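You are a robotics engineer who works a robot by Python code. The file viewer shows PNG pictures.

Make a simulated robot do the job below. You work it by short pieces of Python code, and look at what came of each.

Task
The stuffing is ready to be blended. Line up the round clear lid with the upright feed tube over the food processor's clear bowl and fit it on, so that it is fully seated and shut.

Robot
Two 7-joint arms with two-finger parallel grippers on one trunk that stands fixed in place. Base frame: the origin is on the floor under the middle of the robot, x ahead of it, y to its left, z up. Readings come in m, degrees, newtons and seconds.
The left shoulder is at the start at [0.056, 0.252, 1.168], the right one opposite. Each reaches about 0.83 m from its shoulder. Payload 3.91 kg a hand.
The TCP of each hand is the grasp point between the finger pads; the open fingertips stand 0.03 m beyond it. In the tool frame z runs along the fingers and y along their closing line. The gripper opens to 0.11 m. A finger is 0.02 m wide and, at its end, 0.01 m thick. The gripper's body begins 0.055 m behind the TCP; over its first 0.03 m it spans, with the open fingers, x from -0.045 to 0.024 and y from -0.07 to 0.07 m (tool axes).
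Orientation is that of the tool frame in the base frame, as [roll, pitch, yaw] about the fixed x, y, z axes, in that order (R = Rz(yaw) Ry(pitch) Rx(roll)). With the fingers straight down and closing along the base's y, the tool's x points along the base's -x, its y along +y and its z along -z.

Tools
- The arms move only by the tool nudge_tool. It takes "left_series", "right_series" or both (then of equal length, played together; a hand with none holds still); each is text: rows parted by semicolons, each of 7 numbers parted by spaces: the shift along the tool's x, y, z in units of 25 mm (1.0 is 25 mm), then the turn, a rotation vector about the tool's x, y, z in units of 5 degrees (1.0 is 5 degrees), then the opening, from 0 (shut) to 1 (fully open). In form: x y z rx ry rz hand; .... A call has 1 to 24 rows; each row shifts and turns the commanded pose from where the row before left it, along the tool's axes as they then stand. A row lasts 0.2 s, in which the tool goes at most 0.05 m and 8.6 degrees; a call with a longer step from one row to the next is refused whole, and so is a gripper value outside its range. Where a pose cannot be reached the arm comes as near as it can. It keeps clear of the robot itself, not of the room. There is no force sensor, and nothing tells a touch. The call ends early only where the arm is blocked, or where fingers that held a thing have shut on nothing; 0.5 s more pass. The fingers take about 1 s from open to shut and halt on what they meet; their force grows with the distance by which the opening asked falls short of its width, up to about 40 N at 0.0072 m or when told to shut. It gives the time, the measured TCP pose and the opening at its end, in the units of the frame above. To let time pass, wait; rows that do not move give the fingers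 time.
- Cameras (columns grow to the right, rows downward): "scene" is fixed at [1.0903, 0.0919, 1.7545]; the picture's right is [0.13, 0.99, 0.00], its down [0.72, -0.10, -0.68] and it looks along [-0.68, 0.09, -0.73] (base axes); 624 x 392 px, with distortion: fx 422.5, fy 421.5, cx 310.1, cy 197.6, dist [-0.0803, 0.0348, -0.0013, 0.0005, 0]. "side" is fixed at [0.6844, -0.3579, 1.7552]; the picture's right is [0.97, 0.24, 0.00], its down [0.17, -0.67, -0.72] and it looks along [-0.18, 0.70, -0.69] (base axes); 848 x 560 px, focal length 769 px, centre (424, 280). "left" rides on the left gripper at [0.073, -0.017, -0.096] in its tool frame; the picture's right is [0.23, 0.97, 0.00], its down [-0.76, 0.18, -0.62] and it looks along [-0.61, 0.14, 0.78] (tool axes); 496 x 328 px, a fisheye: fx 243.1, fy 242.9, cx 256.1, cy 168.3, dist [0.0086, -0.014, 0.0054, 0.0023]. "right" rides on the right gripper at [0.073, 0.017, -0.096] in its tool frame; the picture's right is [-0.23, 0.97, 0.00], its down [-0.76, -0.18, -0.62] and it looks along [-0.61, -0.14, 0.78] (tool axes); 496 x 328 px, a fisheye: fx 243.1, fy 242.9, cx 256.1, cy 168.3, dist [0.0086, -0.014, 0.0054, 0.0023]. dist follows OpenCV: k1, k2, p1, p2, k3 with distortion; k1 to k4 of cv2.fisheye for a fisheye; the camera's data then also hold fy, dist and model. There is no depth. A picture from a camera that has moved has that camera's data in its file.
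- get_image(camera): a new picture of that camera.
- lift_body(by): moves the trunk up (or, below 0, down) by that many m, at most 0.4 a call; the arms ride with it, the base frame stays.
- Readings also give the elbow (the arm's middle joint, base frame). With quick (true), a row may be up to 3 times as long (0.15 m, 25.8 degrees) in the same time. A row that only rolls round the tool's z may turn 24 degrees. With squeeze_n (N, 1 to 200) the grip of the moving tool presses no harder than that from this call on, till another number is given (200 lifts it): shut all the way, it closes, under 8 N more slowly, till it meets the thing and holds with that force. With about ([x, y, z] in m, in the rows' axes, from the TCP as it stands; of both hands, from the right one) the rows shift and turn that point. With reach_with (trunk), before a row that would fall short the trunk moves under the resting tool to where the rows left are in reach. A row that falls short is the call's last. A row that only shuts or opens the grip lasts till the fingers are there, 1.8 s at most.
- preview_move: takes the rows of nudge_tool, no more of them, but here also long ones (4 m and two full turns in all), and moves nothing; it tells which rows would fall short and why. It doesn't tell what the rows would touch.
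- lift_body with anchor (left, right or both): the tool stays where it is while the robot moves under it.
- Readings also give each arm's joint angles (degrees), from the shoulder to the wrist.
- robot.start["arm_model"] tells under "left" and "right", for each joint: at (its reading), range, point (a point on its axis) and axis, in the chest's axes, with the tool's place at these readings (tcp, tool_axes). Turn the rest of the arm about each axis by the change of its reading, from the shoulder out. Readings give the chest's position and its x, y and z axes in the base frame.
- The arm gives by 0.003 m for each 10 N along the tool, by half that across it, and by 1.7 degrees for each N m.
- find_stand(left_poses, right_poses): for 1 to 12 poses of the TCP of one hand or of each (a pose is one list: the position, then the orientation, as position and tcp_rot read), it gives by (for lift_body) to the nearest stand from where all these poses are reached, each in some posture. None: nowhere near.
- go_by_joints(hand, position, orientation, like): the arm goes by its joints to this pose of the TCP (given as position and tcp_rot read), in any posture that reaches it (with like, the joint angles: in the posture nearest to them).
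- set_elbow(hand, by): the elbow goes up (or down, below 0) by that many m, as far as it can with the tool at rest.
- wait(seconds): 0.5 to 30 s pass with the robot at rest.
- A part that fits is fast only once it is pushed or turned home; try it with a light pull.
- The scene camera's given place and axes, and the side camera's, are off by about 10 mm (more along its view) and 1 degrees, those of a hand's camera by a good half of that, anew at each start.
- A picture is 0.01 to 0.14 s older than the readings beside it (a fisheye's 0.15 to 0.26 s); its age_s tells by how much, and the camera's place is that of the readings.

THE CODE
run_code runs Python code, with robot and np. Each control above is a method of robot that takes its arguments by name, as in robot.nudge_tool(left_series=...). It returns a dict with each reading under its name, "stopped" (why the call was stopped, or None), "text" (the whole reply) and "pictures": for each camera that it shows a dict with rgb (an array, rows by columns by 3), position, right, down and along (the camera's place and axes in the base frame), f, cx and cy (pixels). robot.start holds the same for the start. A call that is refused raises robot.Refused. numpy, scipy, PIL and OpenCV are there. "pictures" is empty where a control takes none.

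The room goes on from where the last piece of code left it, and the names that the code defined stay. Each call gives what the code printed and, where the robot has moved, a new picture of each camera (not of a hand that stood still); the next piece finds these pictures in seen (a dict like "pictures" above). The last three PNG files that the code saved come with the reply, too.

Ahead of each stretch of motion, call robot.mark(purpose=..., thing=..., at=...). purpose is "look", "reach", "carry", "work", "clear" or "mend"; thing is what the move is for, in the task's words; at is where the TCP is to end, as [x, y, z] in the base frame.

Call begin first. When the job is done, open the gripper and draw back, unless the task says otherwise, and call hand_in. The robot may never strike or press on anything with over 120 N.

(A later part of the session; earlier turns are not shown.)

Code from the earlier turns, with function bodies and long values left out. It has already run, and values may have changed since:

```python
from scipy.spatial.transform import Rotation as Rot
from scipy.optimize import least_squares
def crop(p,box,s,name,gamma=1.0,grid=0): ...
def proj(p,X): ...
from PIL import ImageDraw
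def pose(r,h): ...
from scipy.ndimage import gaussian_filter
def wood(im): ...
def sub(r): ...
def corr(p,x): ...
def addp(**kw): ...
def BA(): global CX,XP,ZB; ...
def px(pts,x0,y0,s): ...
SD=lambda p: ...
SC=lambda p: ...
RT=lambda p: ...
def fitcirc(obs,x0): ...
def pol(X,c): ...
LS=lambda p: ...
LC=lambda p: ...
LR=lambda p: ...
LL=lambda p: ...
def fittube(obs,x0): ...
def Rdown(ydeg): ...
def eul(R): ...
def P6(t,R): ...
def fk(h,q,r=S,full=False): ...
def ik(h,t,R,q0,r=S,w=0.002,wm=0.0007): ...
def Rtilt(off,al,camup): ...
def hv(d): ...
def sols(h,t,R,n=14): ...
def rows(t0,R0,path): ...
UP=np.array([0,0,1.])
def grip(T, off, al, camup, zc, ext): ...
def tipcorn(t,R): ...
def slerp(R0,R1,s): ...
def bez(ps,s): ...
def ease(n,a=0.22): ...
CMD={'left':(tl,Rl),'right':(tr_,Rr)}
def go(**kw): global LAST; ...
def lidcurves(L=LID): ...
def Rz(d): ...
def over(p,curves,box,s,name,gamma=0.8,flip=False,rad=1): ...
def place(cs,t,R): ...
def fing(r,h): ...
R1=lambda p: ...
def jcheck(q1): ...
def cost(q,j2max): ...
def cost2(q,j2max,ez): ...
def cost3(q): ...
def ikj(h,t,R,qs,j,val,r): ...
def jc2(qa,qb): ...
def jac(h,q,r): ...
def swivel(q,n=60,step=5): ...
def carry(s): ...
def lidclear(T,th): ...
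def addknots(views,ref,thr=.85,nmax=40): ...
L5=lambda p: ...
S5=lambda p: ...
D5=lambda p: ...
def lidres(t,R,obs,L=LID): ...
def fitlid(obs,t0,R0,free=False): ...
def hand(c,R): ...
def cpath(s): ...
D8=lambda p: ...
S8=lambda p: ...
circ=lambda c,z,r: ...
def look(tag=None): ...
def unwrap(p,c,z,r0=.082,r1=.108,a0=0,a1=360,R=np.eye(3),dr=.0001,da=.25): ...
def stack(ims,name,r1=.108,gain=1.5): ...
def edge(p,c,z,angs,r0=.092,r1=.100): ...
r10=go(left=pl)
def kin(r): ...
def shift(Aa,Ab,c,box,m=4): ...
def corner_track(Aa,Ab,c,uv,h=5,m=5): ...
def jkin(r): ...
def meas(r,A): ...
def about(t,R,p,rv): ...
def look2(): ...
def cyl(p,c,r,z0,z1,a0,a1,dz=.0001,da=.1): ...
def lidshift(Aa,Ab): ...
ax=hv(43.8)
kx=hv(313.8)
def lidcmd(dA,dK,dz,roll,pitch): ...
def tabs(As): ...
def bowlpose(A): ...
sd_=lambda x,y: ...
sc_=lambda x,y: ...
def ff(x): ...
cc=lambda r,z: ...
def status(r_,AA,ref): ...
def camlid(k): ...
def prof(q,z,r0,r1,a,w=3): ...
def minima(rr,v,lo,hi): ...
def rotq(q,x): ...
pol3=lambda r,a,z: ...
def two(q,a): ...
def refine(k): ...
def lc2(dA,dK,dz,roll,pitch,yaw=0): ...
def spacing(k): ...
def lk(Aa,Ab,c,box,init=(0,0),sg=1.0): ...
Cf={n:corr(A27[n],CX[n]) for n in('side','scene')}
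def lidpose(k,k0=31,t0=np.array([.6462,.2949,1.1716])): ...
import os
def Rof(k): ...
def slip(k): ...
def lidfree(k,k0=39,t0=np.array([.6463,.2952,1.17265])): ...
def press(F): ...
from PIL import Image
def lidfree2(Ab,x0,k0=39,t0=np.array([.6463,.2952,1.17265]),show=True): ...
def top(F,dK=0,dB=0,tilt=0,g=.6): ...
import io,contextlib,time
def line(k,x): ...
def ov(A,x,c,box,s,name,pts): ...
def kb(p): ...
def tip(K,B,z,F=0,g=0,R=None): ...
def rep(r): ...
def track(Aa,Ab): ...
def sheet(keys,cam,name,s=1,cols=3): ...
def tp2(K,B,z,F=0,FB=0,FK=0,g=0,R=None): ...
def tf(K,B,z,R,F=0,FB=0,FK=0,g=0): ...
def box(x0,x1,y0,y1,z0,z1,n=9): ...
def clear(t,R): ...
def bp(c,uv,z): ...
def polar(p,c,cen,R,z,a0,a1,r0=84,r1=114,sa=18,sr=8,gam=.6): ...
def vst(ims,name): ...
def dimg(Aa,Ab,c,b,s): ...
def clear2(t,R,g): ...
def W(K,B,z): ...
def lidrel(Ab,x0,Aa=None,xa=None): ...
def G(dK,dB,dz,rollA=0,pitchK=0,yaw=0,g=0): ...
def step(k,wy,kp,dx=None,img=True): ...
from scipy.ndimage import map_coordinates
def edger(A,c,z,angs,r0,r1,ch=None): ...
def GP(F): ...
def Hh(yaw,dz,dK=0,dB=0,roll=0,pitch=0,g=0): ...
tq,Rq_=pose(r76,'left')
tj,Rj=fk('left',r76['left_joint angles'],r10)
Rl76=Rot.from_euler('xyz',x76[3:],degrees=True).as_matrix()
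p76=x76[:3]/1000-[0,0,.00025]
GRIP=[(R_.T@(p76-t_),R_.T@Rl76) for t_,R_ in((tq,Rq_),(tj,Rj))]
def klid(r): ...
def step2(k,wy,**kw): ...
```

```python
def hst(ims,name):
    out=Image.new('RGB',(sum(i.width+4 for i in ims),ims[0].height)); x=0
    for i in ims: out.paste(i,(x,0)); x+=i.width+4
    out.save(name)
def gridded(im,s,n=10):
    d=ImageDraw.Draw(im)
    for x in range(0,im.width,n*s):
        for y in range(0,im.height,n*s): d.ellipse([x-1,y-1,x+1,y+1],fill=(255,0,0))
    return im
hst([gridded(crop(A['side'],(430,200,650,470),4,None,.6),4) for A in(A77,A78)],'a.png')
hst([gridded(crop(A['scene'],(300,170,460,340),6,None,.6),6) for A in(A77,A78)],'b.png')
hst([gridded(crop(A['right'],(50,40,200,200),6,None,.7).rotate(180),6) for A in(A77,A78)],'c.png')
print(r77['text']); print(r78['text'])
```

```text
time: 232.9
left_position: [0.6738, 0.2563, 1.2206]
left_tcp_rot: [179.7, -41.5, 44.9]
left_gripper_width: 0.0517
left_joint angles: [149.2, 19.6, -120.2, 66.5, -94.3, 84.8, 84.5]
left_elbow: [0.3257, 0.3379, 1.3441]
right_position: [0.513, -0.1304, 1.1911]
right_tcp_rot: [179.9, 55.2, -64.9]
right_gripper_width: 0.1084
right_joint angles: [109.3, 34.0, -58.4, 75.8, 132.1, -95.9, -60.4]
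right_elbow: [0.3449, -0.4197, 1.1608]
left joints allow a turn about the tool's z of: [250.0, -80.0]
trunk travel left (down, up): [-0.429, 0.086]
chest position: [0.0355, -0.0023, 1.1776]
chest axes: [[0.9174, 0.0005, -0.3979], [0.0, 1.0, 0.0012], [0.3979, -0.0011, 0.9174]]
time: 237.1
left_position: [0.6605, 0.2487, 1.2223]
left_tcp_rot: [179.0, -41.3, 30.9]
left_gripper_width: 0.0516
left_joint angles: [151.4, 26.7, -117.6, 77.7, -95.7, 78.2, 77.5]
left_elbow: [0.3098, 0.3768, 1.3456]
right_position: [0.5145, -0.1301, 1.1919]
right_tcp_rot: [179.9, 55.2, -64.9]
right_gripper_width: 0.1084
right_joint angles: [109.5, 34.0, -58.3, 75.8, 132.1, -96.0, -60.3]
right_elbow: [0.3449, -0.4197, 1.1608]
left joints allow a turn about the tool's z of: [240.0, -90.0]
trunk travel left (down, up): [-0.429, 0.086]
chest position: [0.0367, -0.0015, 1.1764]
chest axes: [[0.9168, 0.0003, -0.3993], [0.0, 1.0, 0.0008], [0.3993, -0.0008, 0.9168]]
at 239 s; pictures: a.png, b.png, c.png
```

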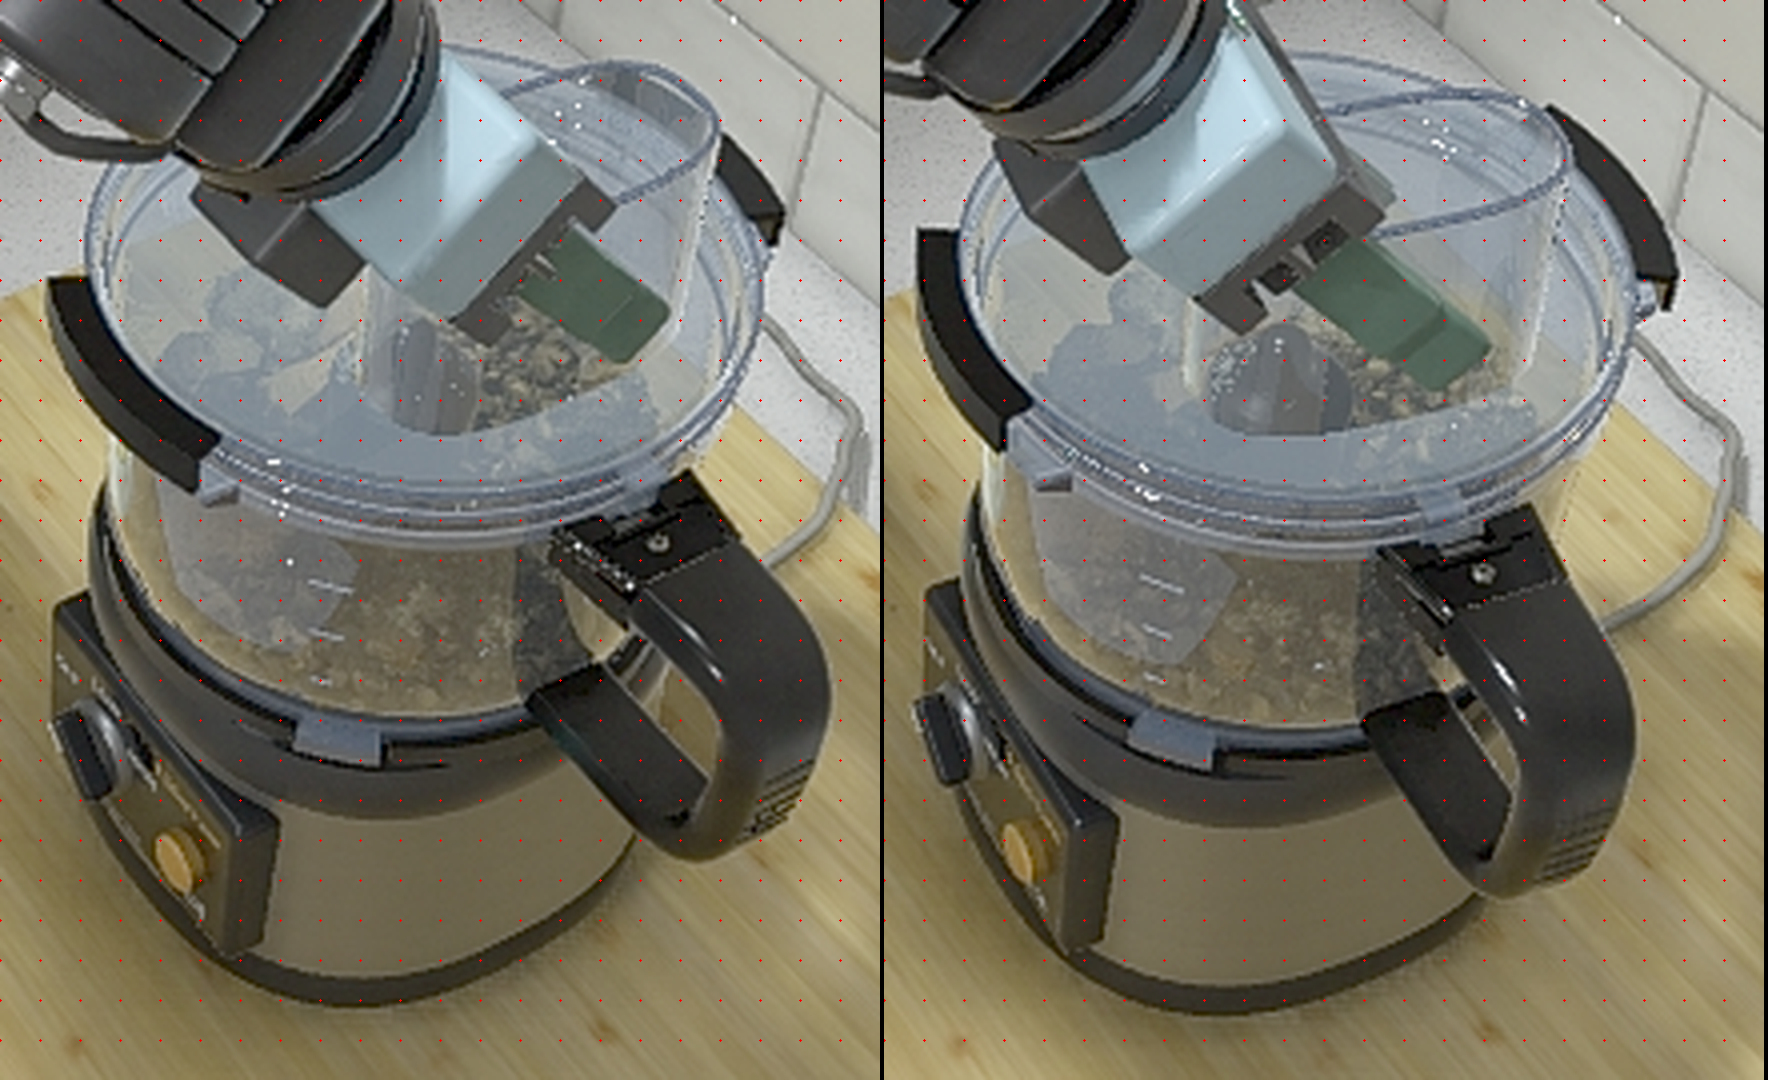

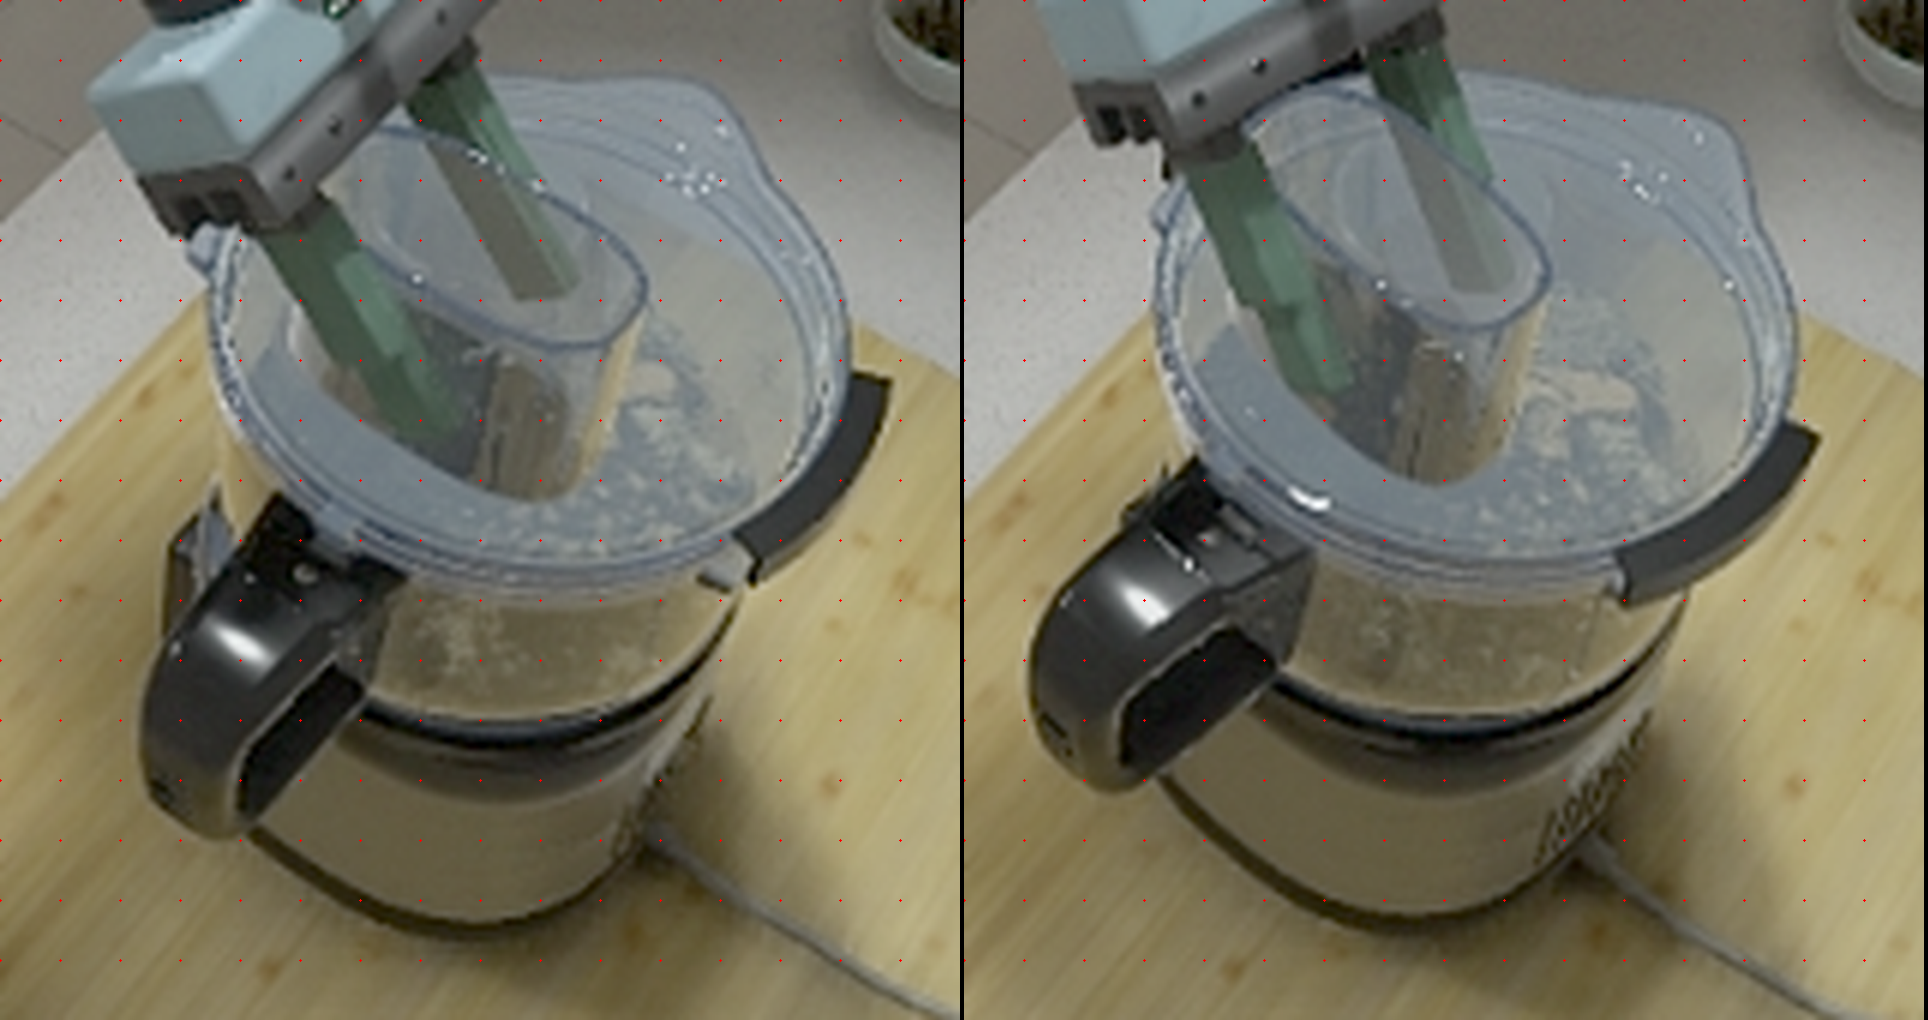

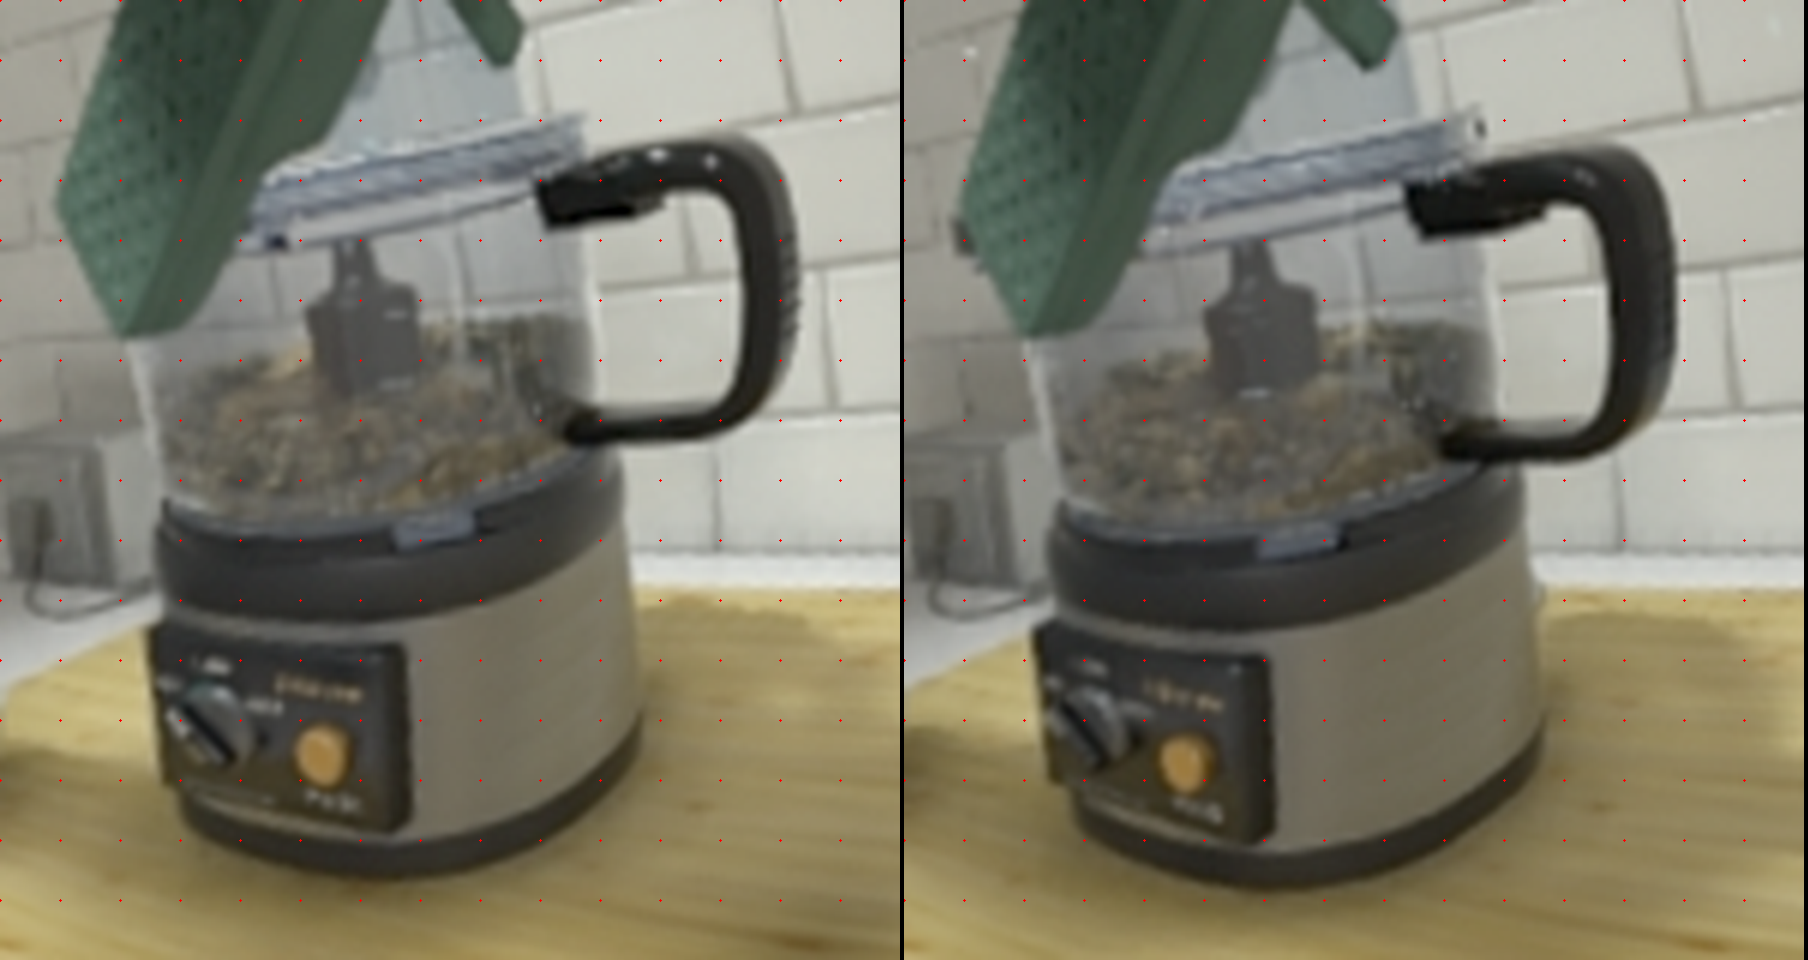

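```python
def HP(yaw,F,dK=0,dB=0,roll=0,pitch=0):
    t,R,g=Hh(yaw,3.2-.24*F,dK,dB,roll,pitch-.008*F); return (t+Rz(yaw)@ax*.068*F/1000,R,g)
step2(79,[HP(-15,8,.7,0),HP(-15,16,1,0),HP(-15,24,1,0),HP(-15,24,1,0)])
for n,c,b in(('tabA key','side',(454,305,466,317)),('tabA spout','side',(434,252,446,264)),('flangeA','side',(466,315,479,326)),('tabB key top','side',(622,262,633,272)),('tabB leg','side',(623,273,631,281)),('tabB spout','side',(591,222,602,232)),('tabB scene','scene',(437,237,447,248)),('prong','side',(563,321,577,331)),('handle','side',(585,322,597,333))):
    print(n,np.round(lk(A78,A79,c,b,(.01,.01)),2))
os.remove('b.png'); hst([crop(A['side'],(595,245,640,295),16,None,.55) for A in(A78,A79)],'c.png')
```

```text
time: 242.2 None tcp [  43.9  -22.6 1221.3] cmd [  42.   -18.7 1216.1] rot err [0.52 0.01 0.26] w 0.0516
  kin K,B,z [ 2.2  -3.1   0.85] rpy [  0.05   0.39 -60.72]
  kin K,B,z [ 1.6  -1.   -2.75] rpy [ -0.05   0.42 -60.48]
bowl dB 0.00 dK 0.00 yaw 0.00
tabA key [-0.03  0.25]
tabA spout [ 0.03 -0.08]
flangeA [ 0.02 -0.05]
tabB key top [0.01 0.57]
tabB leg [-0.07  0.63]
tabB spout [-0.09 -0.08]
tabB scene [0.03 0.06]
prong [-0.66  0.79]
handle [-0.08 -0.13]
at 244 s; pictures: scene, side, a.png, c.png
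```

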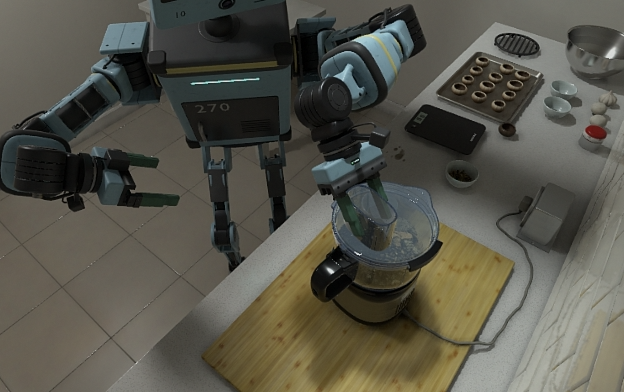

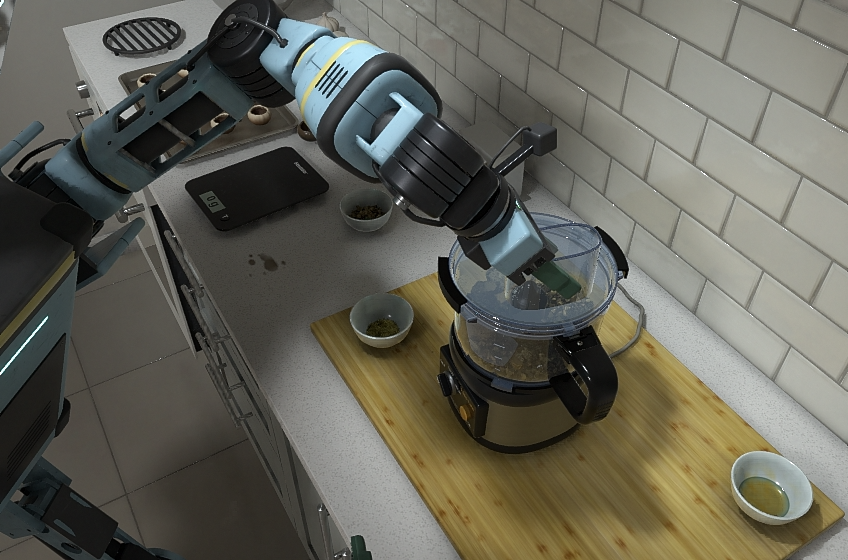

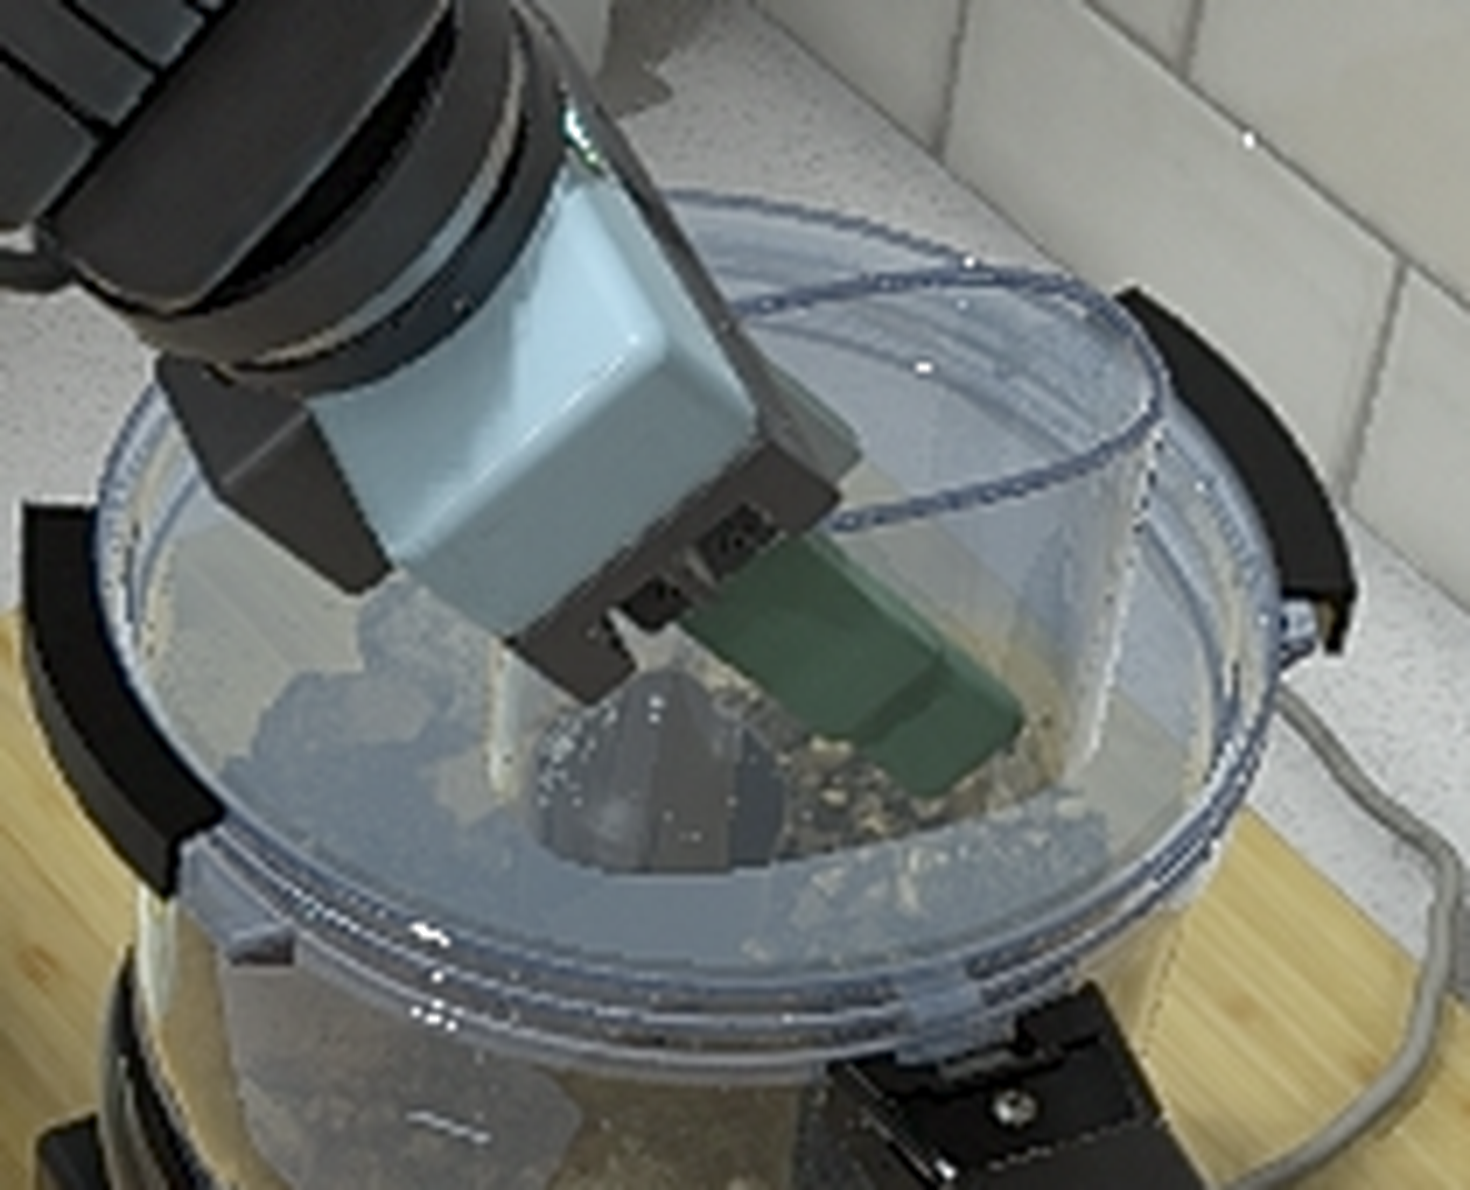

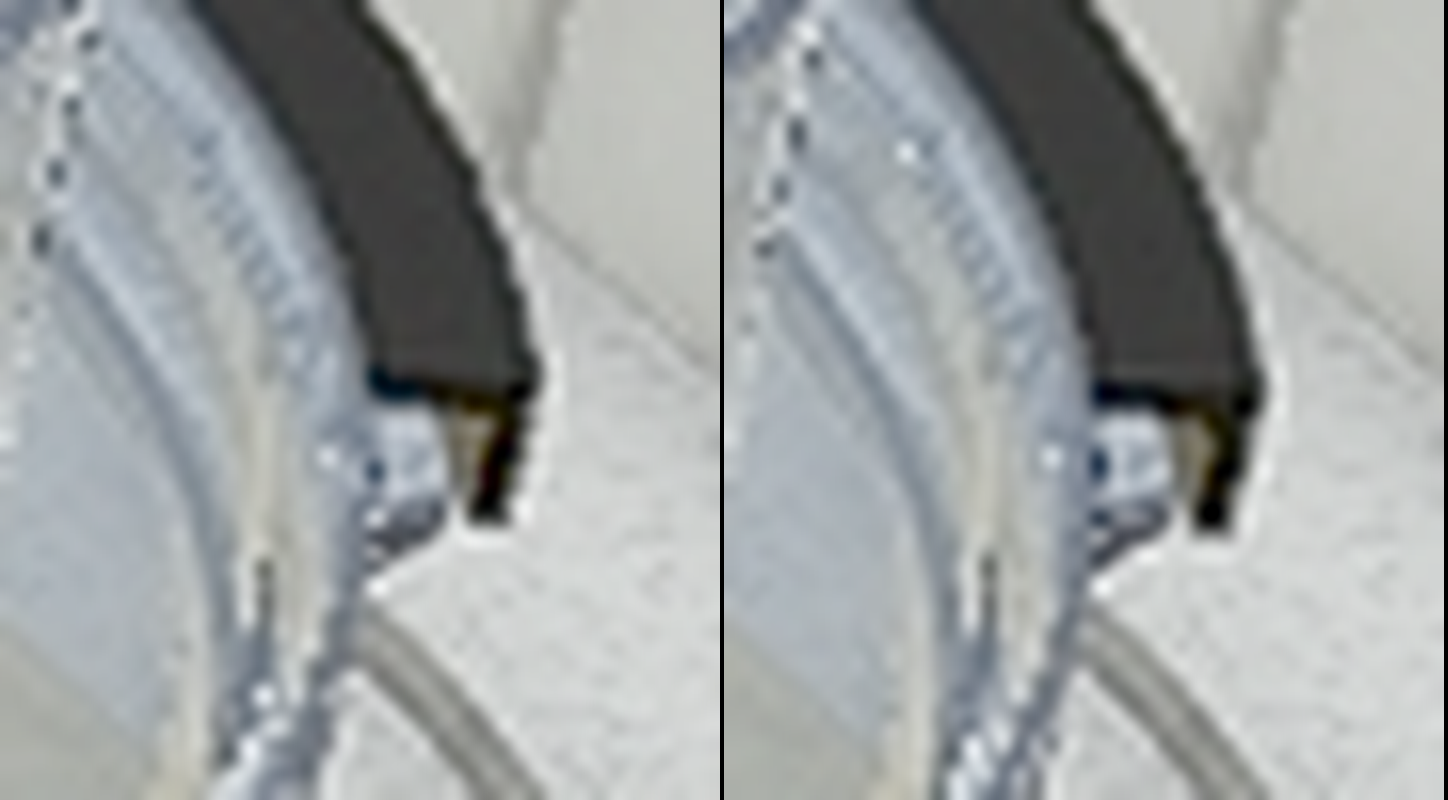

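```python
BP=[('side',6,[.70,.222,1.075]),('side',7,[.615,.205,1.045]),('side',5,W(42,-95,1158)),('side',7,W(110,0,1156)),('side',6,W(96,-22,1155)),('side',6,W(96,22,1155)),('side',4,W(0,0,1149)),('scene',6,[.765,.172,1.08]),('scene',6,W(110,0,1156))]
def bowl2(A,x0,Aa=None):
    Aa=A77 if Aa is None else Aa; x=np.array(x0,float); cc_=W(0,0,0)
    T=lambda x,X:cc_+Rz(x[2])@(np.array(X)-cc_)+(kx*x[0]+ax*x[1])/1000
    for it in range(3):
        ob=[]
        for c,h_,X in BP:
            uv=proj(Cf[c],np.array(X))[0]; u,v=np.round(uv).astype(int)
            ob.append((c,X,uv+lkb(Aa,A,c,(u-h_,v-h_,u+h_+1,v+h_+1),proj(Cf[c],T(x,X))[0]-uv)))
        s=least_squares(lambda x:np.concatenate([proj(Cf[c],T(x,X))[0]-uv for c,X,uv in ob]),x,loss='soft_l1',f_scale=.3); x=s.x
    print('bowl since 77: dK dB yaw',np.round(x,2),'res',np.round(s.fun,1)); return x
def lkb(Aa,Ab,c,bx,init):
    x0,y0,x1,y1=bx; a=gaussian_filter(Aa[c]['flt'].mean(2),1); b=gaussian_filter(Ab[c]['flt'].mean(2),1)
    Y,X=np.mgrid[y0:y1,x0:x1]; pa=a[y0:y1,x0:x1]; m=45; bs=b[y0-m:y1+m,x0-m:x1+m]
    from scipy.ndimage import spline_filter; bs=spline_filter(bs)
    f=lambda x:(map_coordinates(bs,[Y-y0+m+x[1]-100,X-x0+m+x[0]-100],order=3,prefilter=False)*x[2]-pa).ravel()
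    return least_squares(f,[init[0]+100,init[1]+100,1],loss='soft_l1',f_scale=3,diff_step=1e-4).x[:2]-100
b79=bowl2(A79,[1,-4,-10])
YT=b79[2]-49; print(YT)
wy=[HP(-15,10,.8),Hh(-15,5,.6),Hh(-15,9,.6),Hh(-15.5,14,.6)]+[Hh(-15.5+(YT+15.5)*s,14+7*np.sin(np.pi*s),.6) for s in(.07,.2,.36,.53,.7,.85,.95,1)]+[Hh(YT,12,.6),Hh(YT,12,.6)]
pv=robot.preview_move(left_series=rows(*CMD['left'],wy))['text']; print(pv)
if 'every row' in pv and abs(b79[2]+10)<2:
    robot.mark(purpose='mend',thing='round clear lid with the upright feed tube',at=[float(v) for v in wy[-1][0]])
    step2(80,wy); b80=bowl2(A80,b79)
    vst([crop(A['left'],(40,0,400,210),4,None,.8) for A in(A76,A80)],'c.png')
```

```text
bowl since 77: dK dB yaw [ 1.44 -5.61 -7.42] res [-0.6  0.1 -2.9 -0.9 -0.8  0.7  0.5 -0.3  0.5 -0.6  0.8  0.  -0.   0.9 -4.5 -3.1  1.1  3.3]
-56.424666196151065
every row is in reach
at 246 s; pictures: scene, side
```

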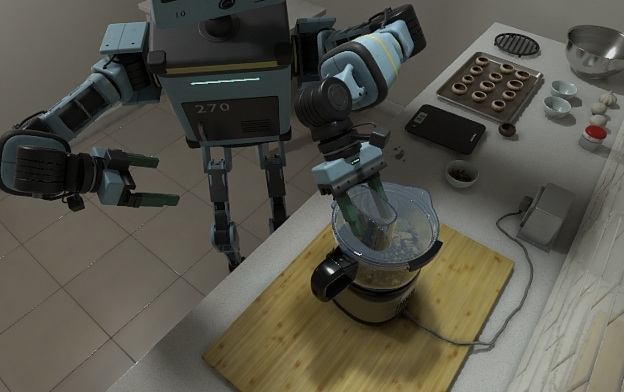

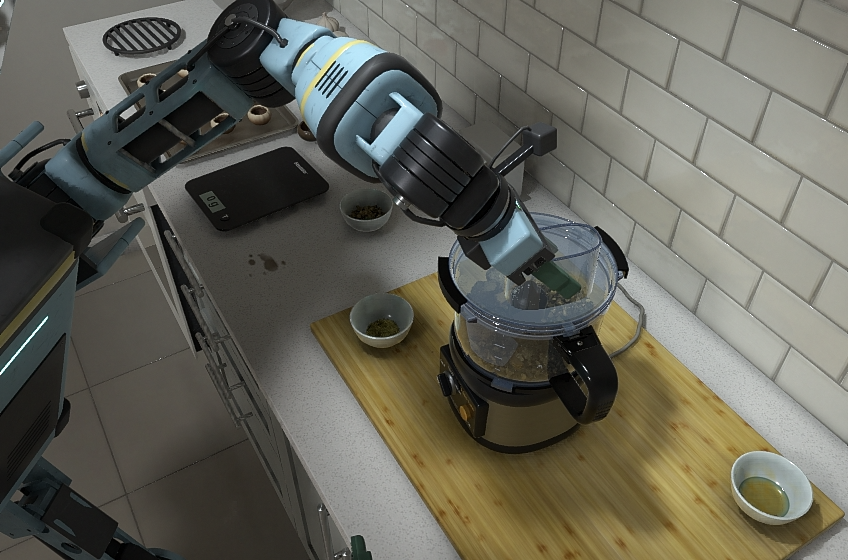

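```python
def Wm(K,B,z): return W(K,B,z)*1000
ims=[]
for c in('side','scene'):
    ims+=[polar(A77,c,Wm(-.4,-.2,0),Rz(-46.3),1156,-40,40,84,124,18,6),polar(A79,c,Wm(.6,-5.3,0),Rz(-46.3-8),1156,-40,40,84,124,18,6)]
vst(ims,'a.png')
for m,nm in((-90,'b.png'),(90,'c.png')):
    ims=[]
    for c in('side','scene'):
        ims+=[polar(A77,c,x77[:3]-[0,0,.2],Rot.from_euler('xyz',x77[3:],degrees=True).as_matrix(),0,m-40,m+40),polar(A79,c,Wm(.6,-5,1172.5),Rot.from_euler('xyz',[0,.4,-60.6],degrees=True).as_matrix(),0,m-40,m+40)]
    vst(ims,nm)
```

```text
at 246 s; pictures: a.png, b.png, c.png
```

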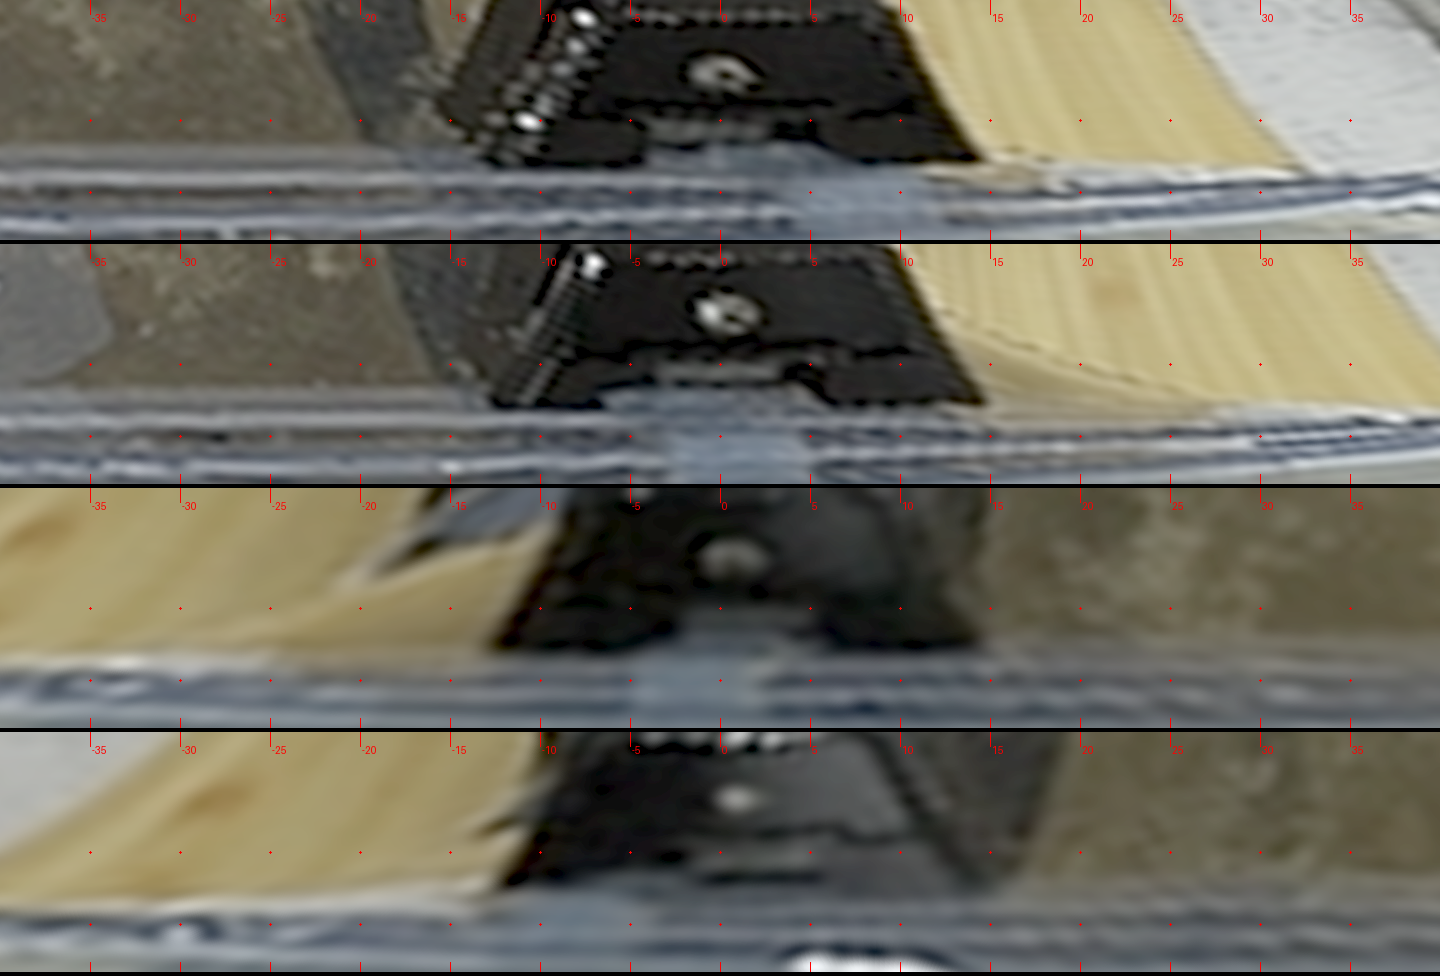

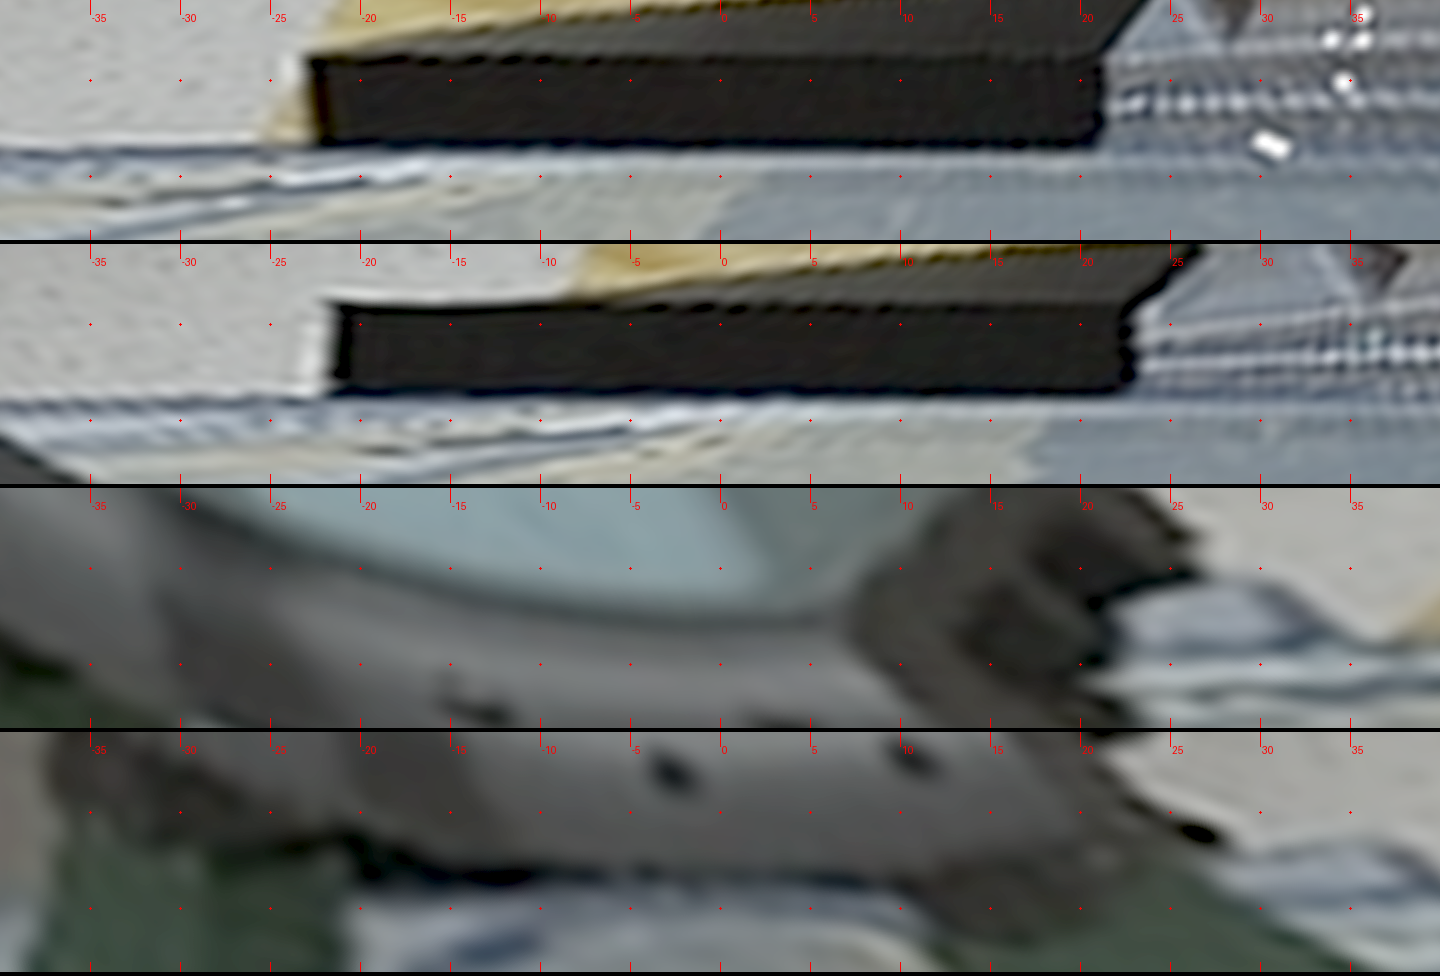

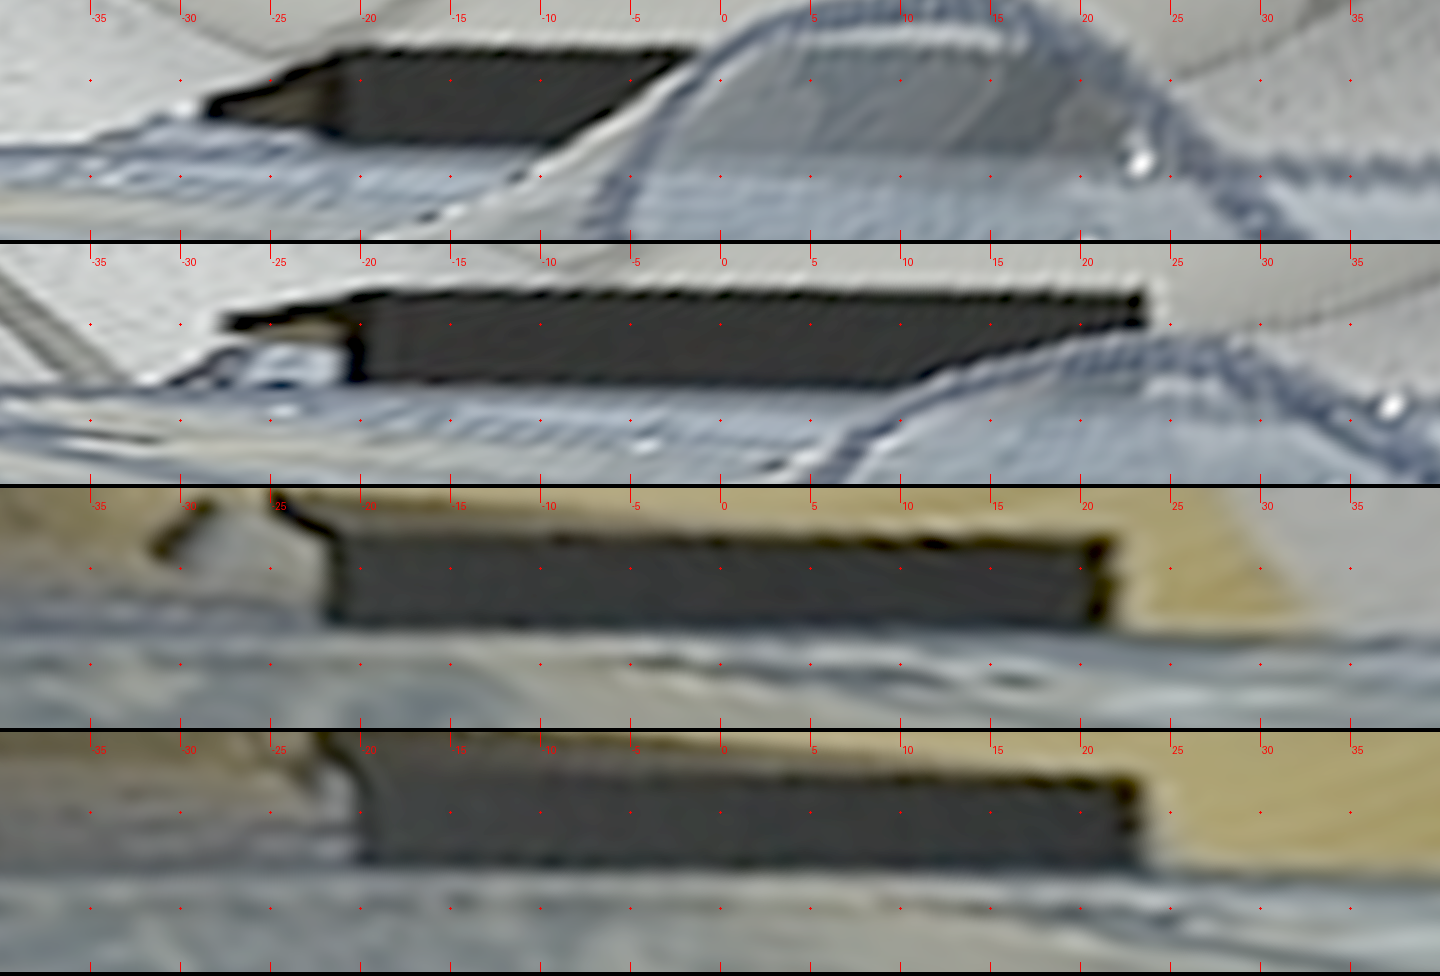

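```python
YT=-58
wy=[HP(-15,10,.8),Hh(-15,5,.6),Hh(-15,9,.6),Hh(-15.5,14,.6)]+[Hh(-15.5+(YT+15.5)*s,14+7*np.sin(np.pi*s),.6+.4*s,-2*s) for s in(.07,.2,.36,.53,.7,.85,.95,1)]+[Hh(YT,12,1,-2),Hh(YT,12,1,-2)]
pv=robot.preview_move(left_series=rows(*CMD['left'],wy))['text']; print(pv)
if 'every row' in pv:
    robot.mark(purpose='mend',thing='round clear lid with the upright feed tube',at=[float(v) for v in wy[-1][0]])
    step2(80,wy)
    def btrack(Aa,Ab):
        print('bowl:',*[(n,np.round(lkb(Aa,Ab,c,b,(0,0)),2).tolist()) for n,c,b in(('handle','side',(578,400,618,428)),('lug','side',(489,374,517,394)),('screw','side',(574,338,586,349)),('knob','side',(524,281,534,291)),('handle','scene',(308,278,330,304)))])
    btrack(A79,A80)
    vst([crop(A['left'],(40,0,400,210),4,None,.8) for A in(A76,A80)],'c.png')
```

```text
every row is in reach
time: 249.4 None tcp [  17.3  -44.8 1231. ] cmd [  16.9  -44.9 1230.5] rot err [-0.34  0.03 -0.27] w 0.0516
  kin K,B,z [ 0.5  -2.5  10.05] rpy [  -0.14   -0.21 -104.25]
  kin K,B,z [ 0.4  -0.7   6.45] rpy [  -0.4    -0.13 -104.15]
bowl dB 0.00 dK 0.00 yaw 0.00
bowl: ('handle', [0.01, -0.12]) ('lug', [0.09, 0.93]) ('screw', [-0.35, 0.12]) ('knob', [0.3, 0.38]) ('handle', [-0.38, -0.28])
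at 249 s; pictures: scene, left, side, a.png, b.png, c.png
```

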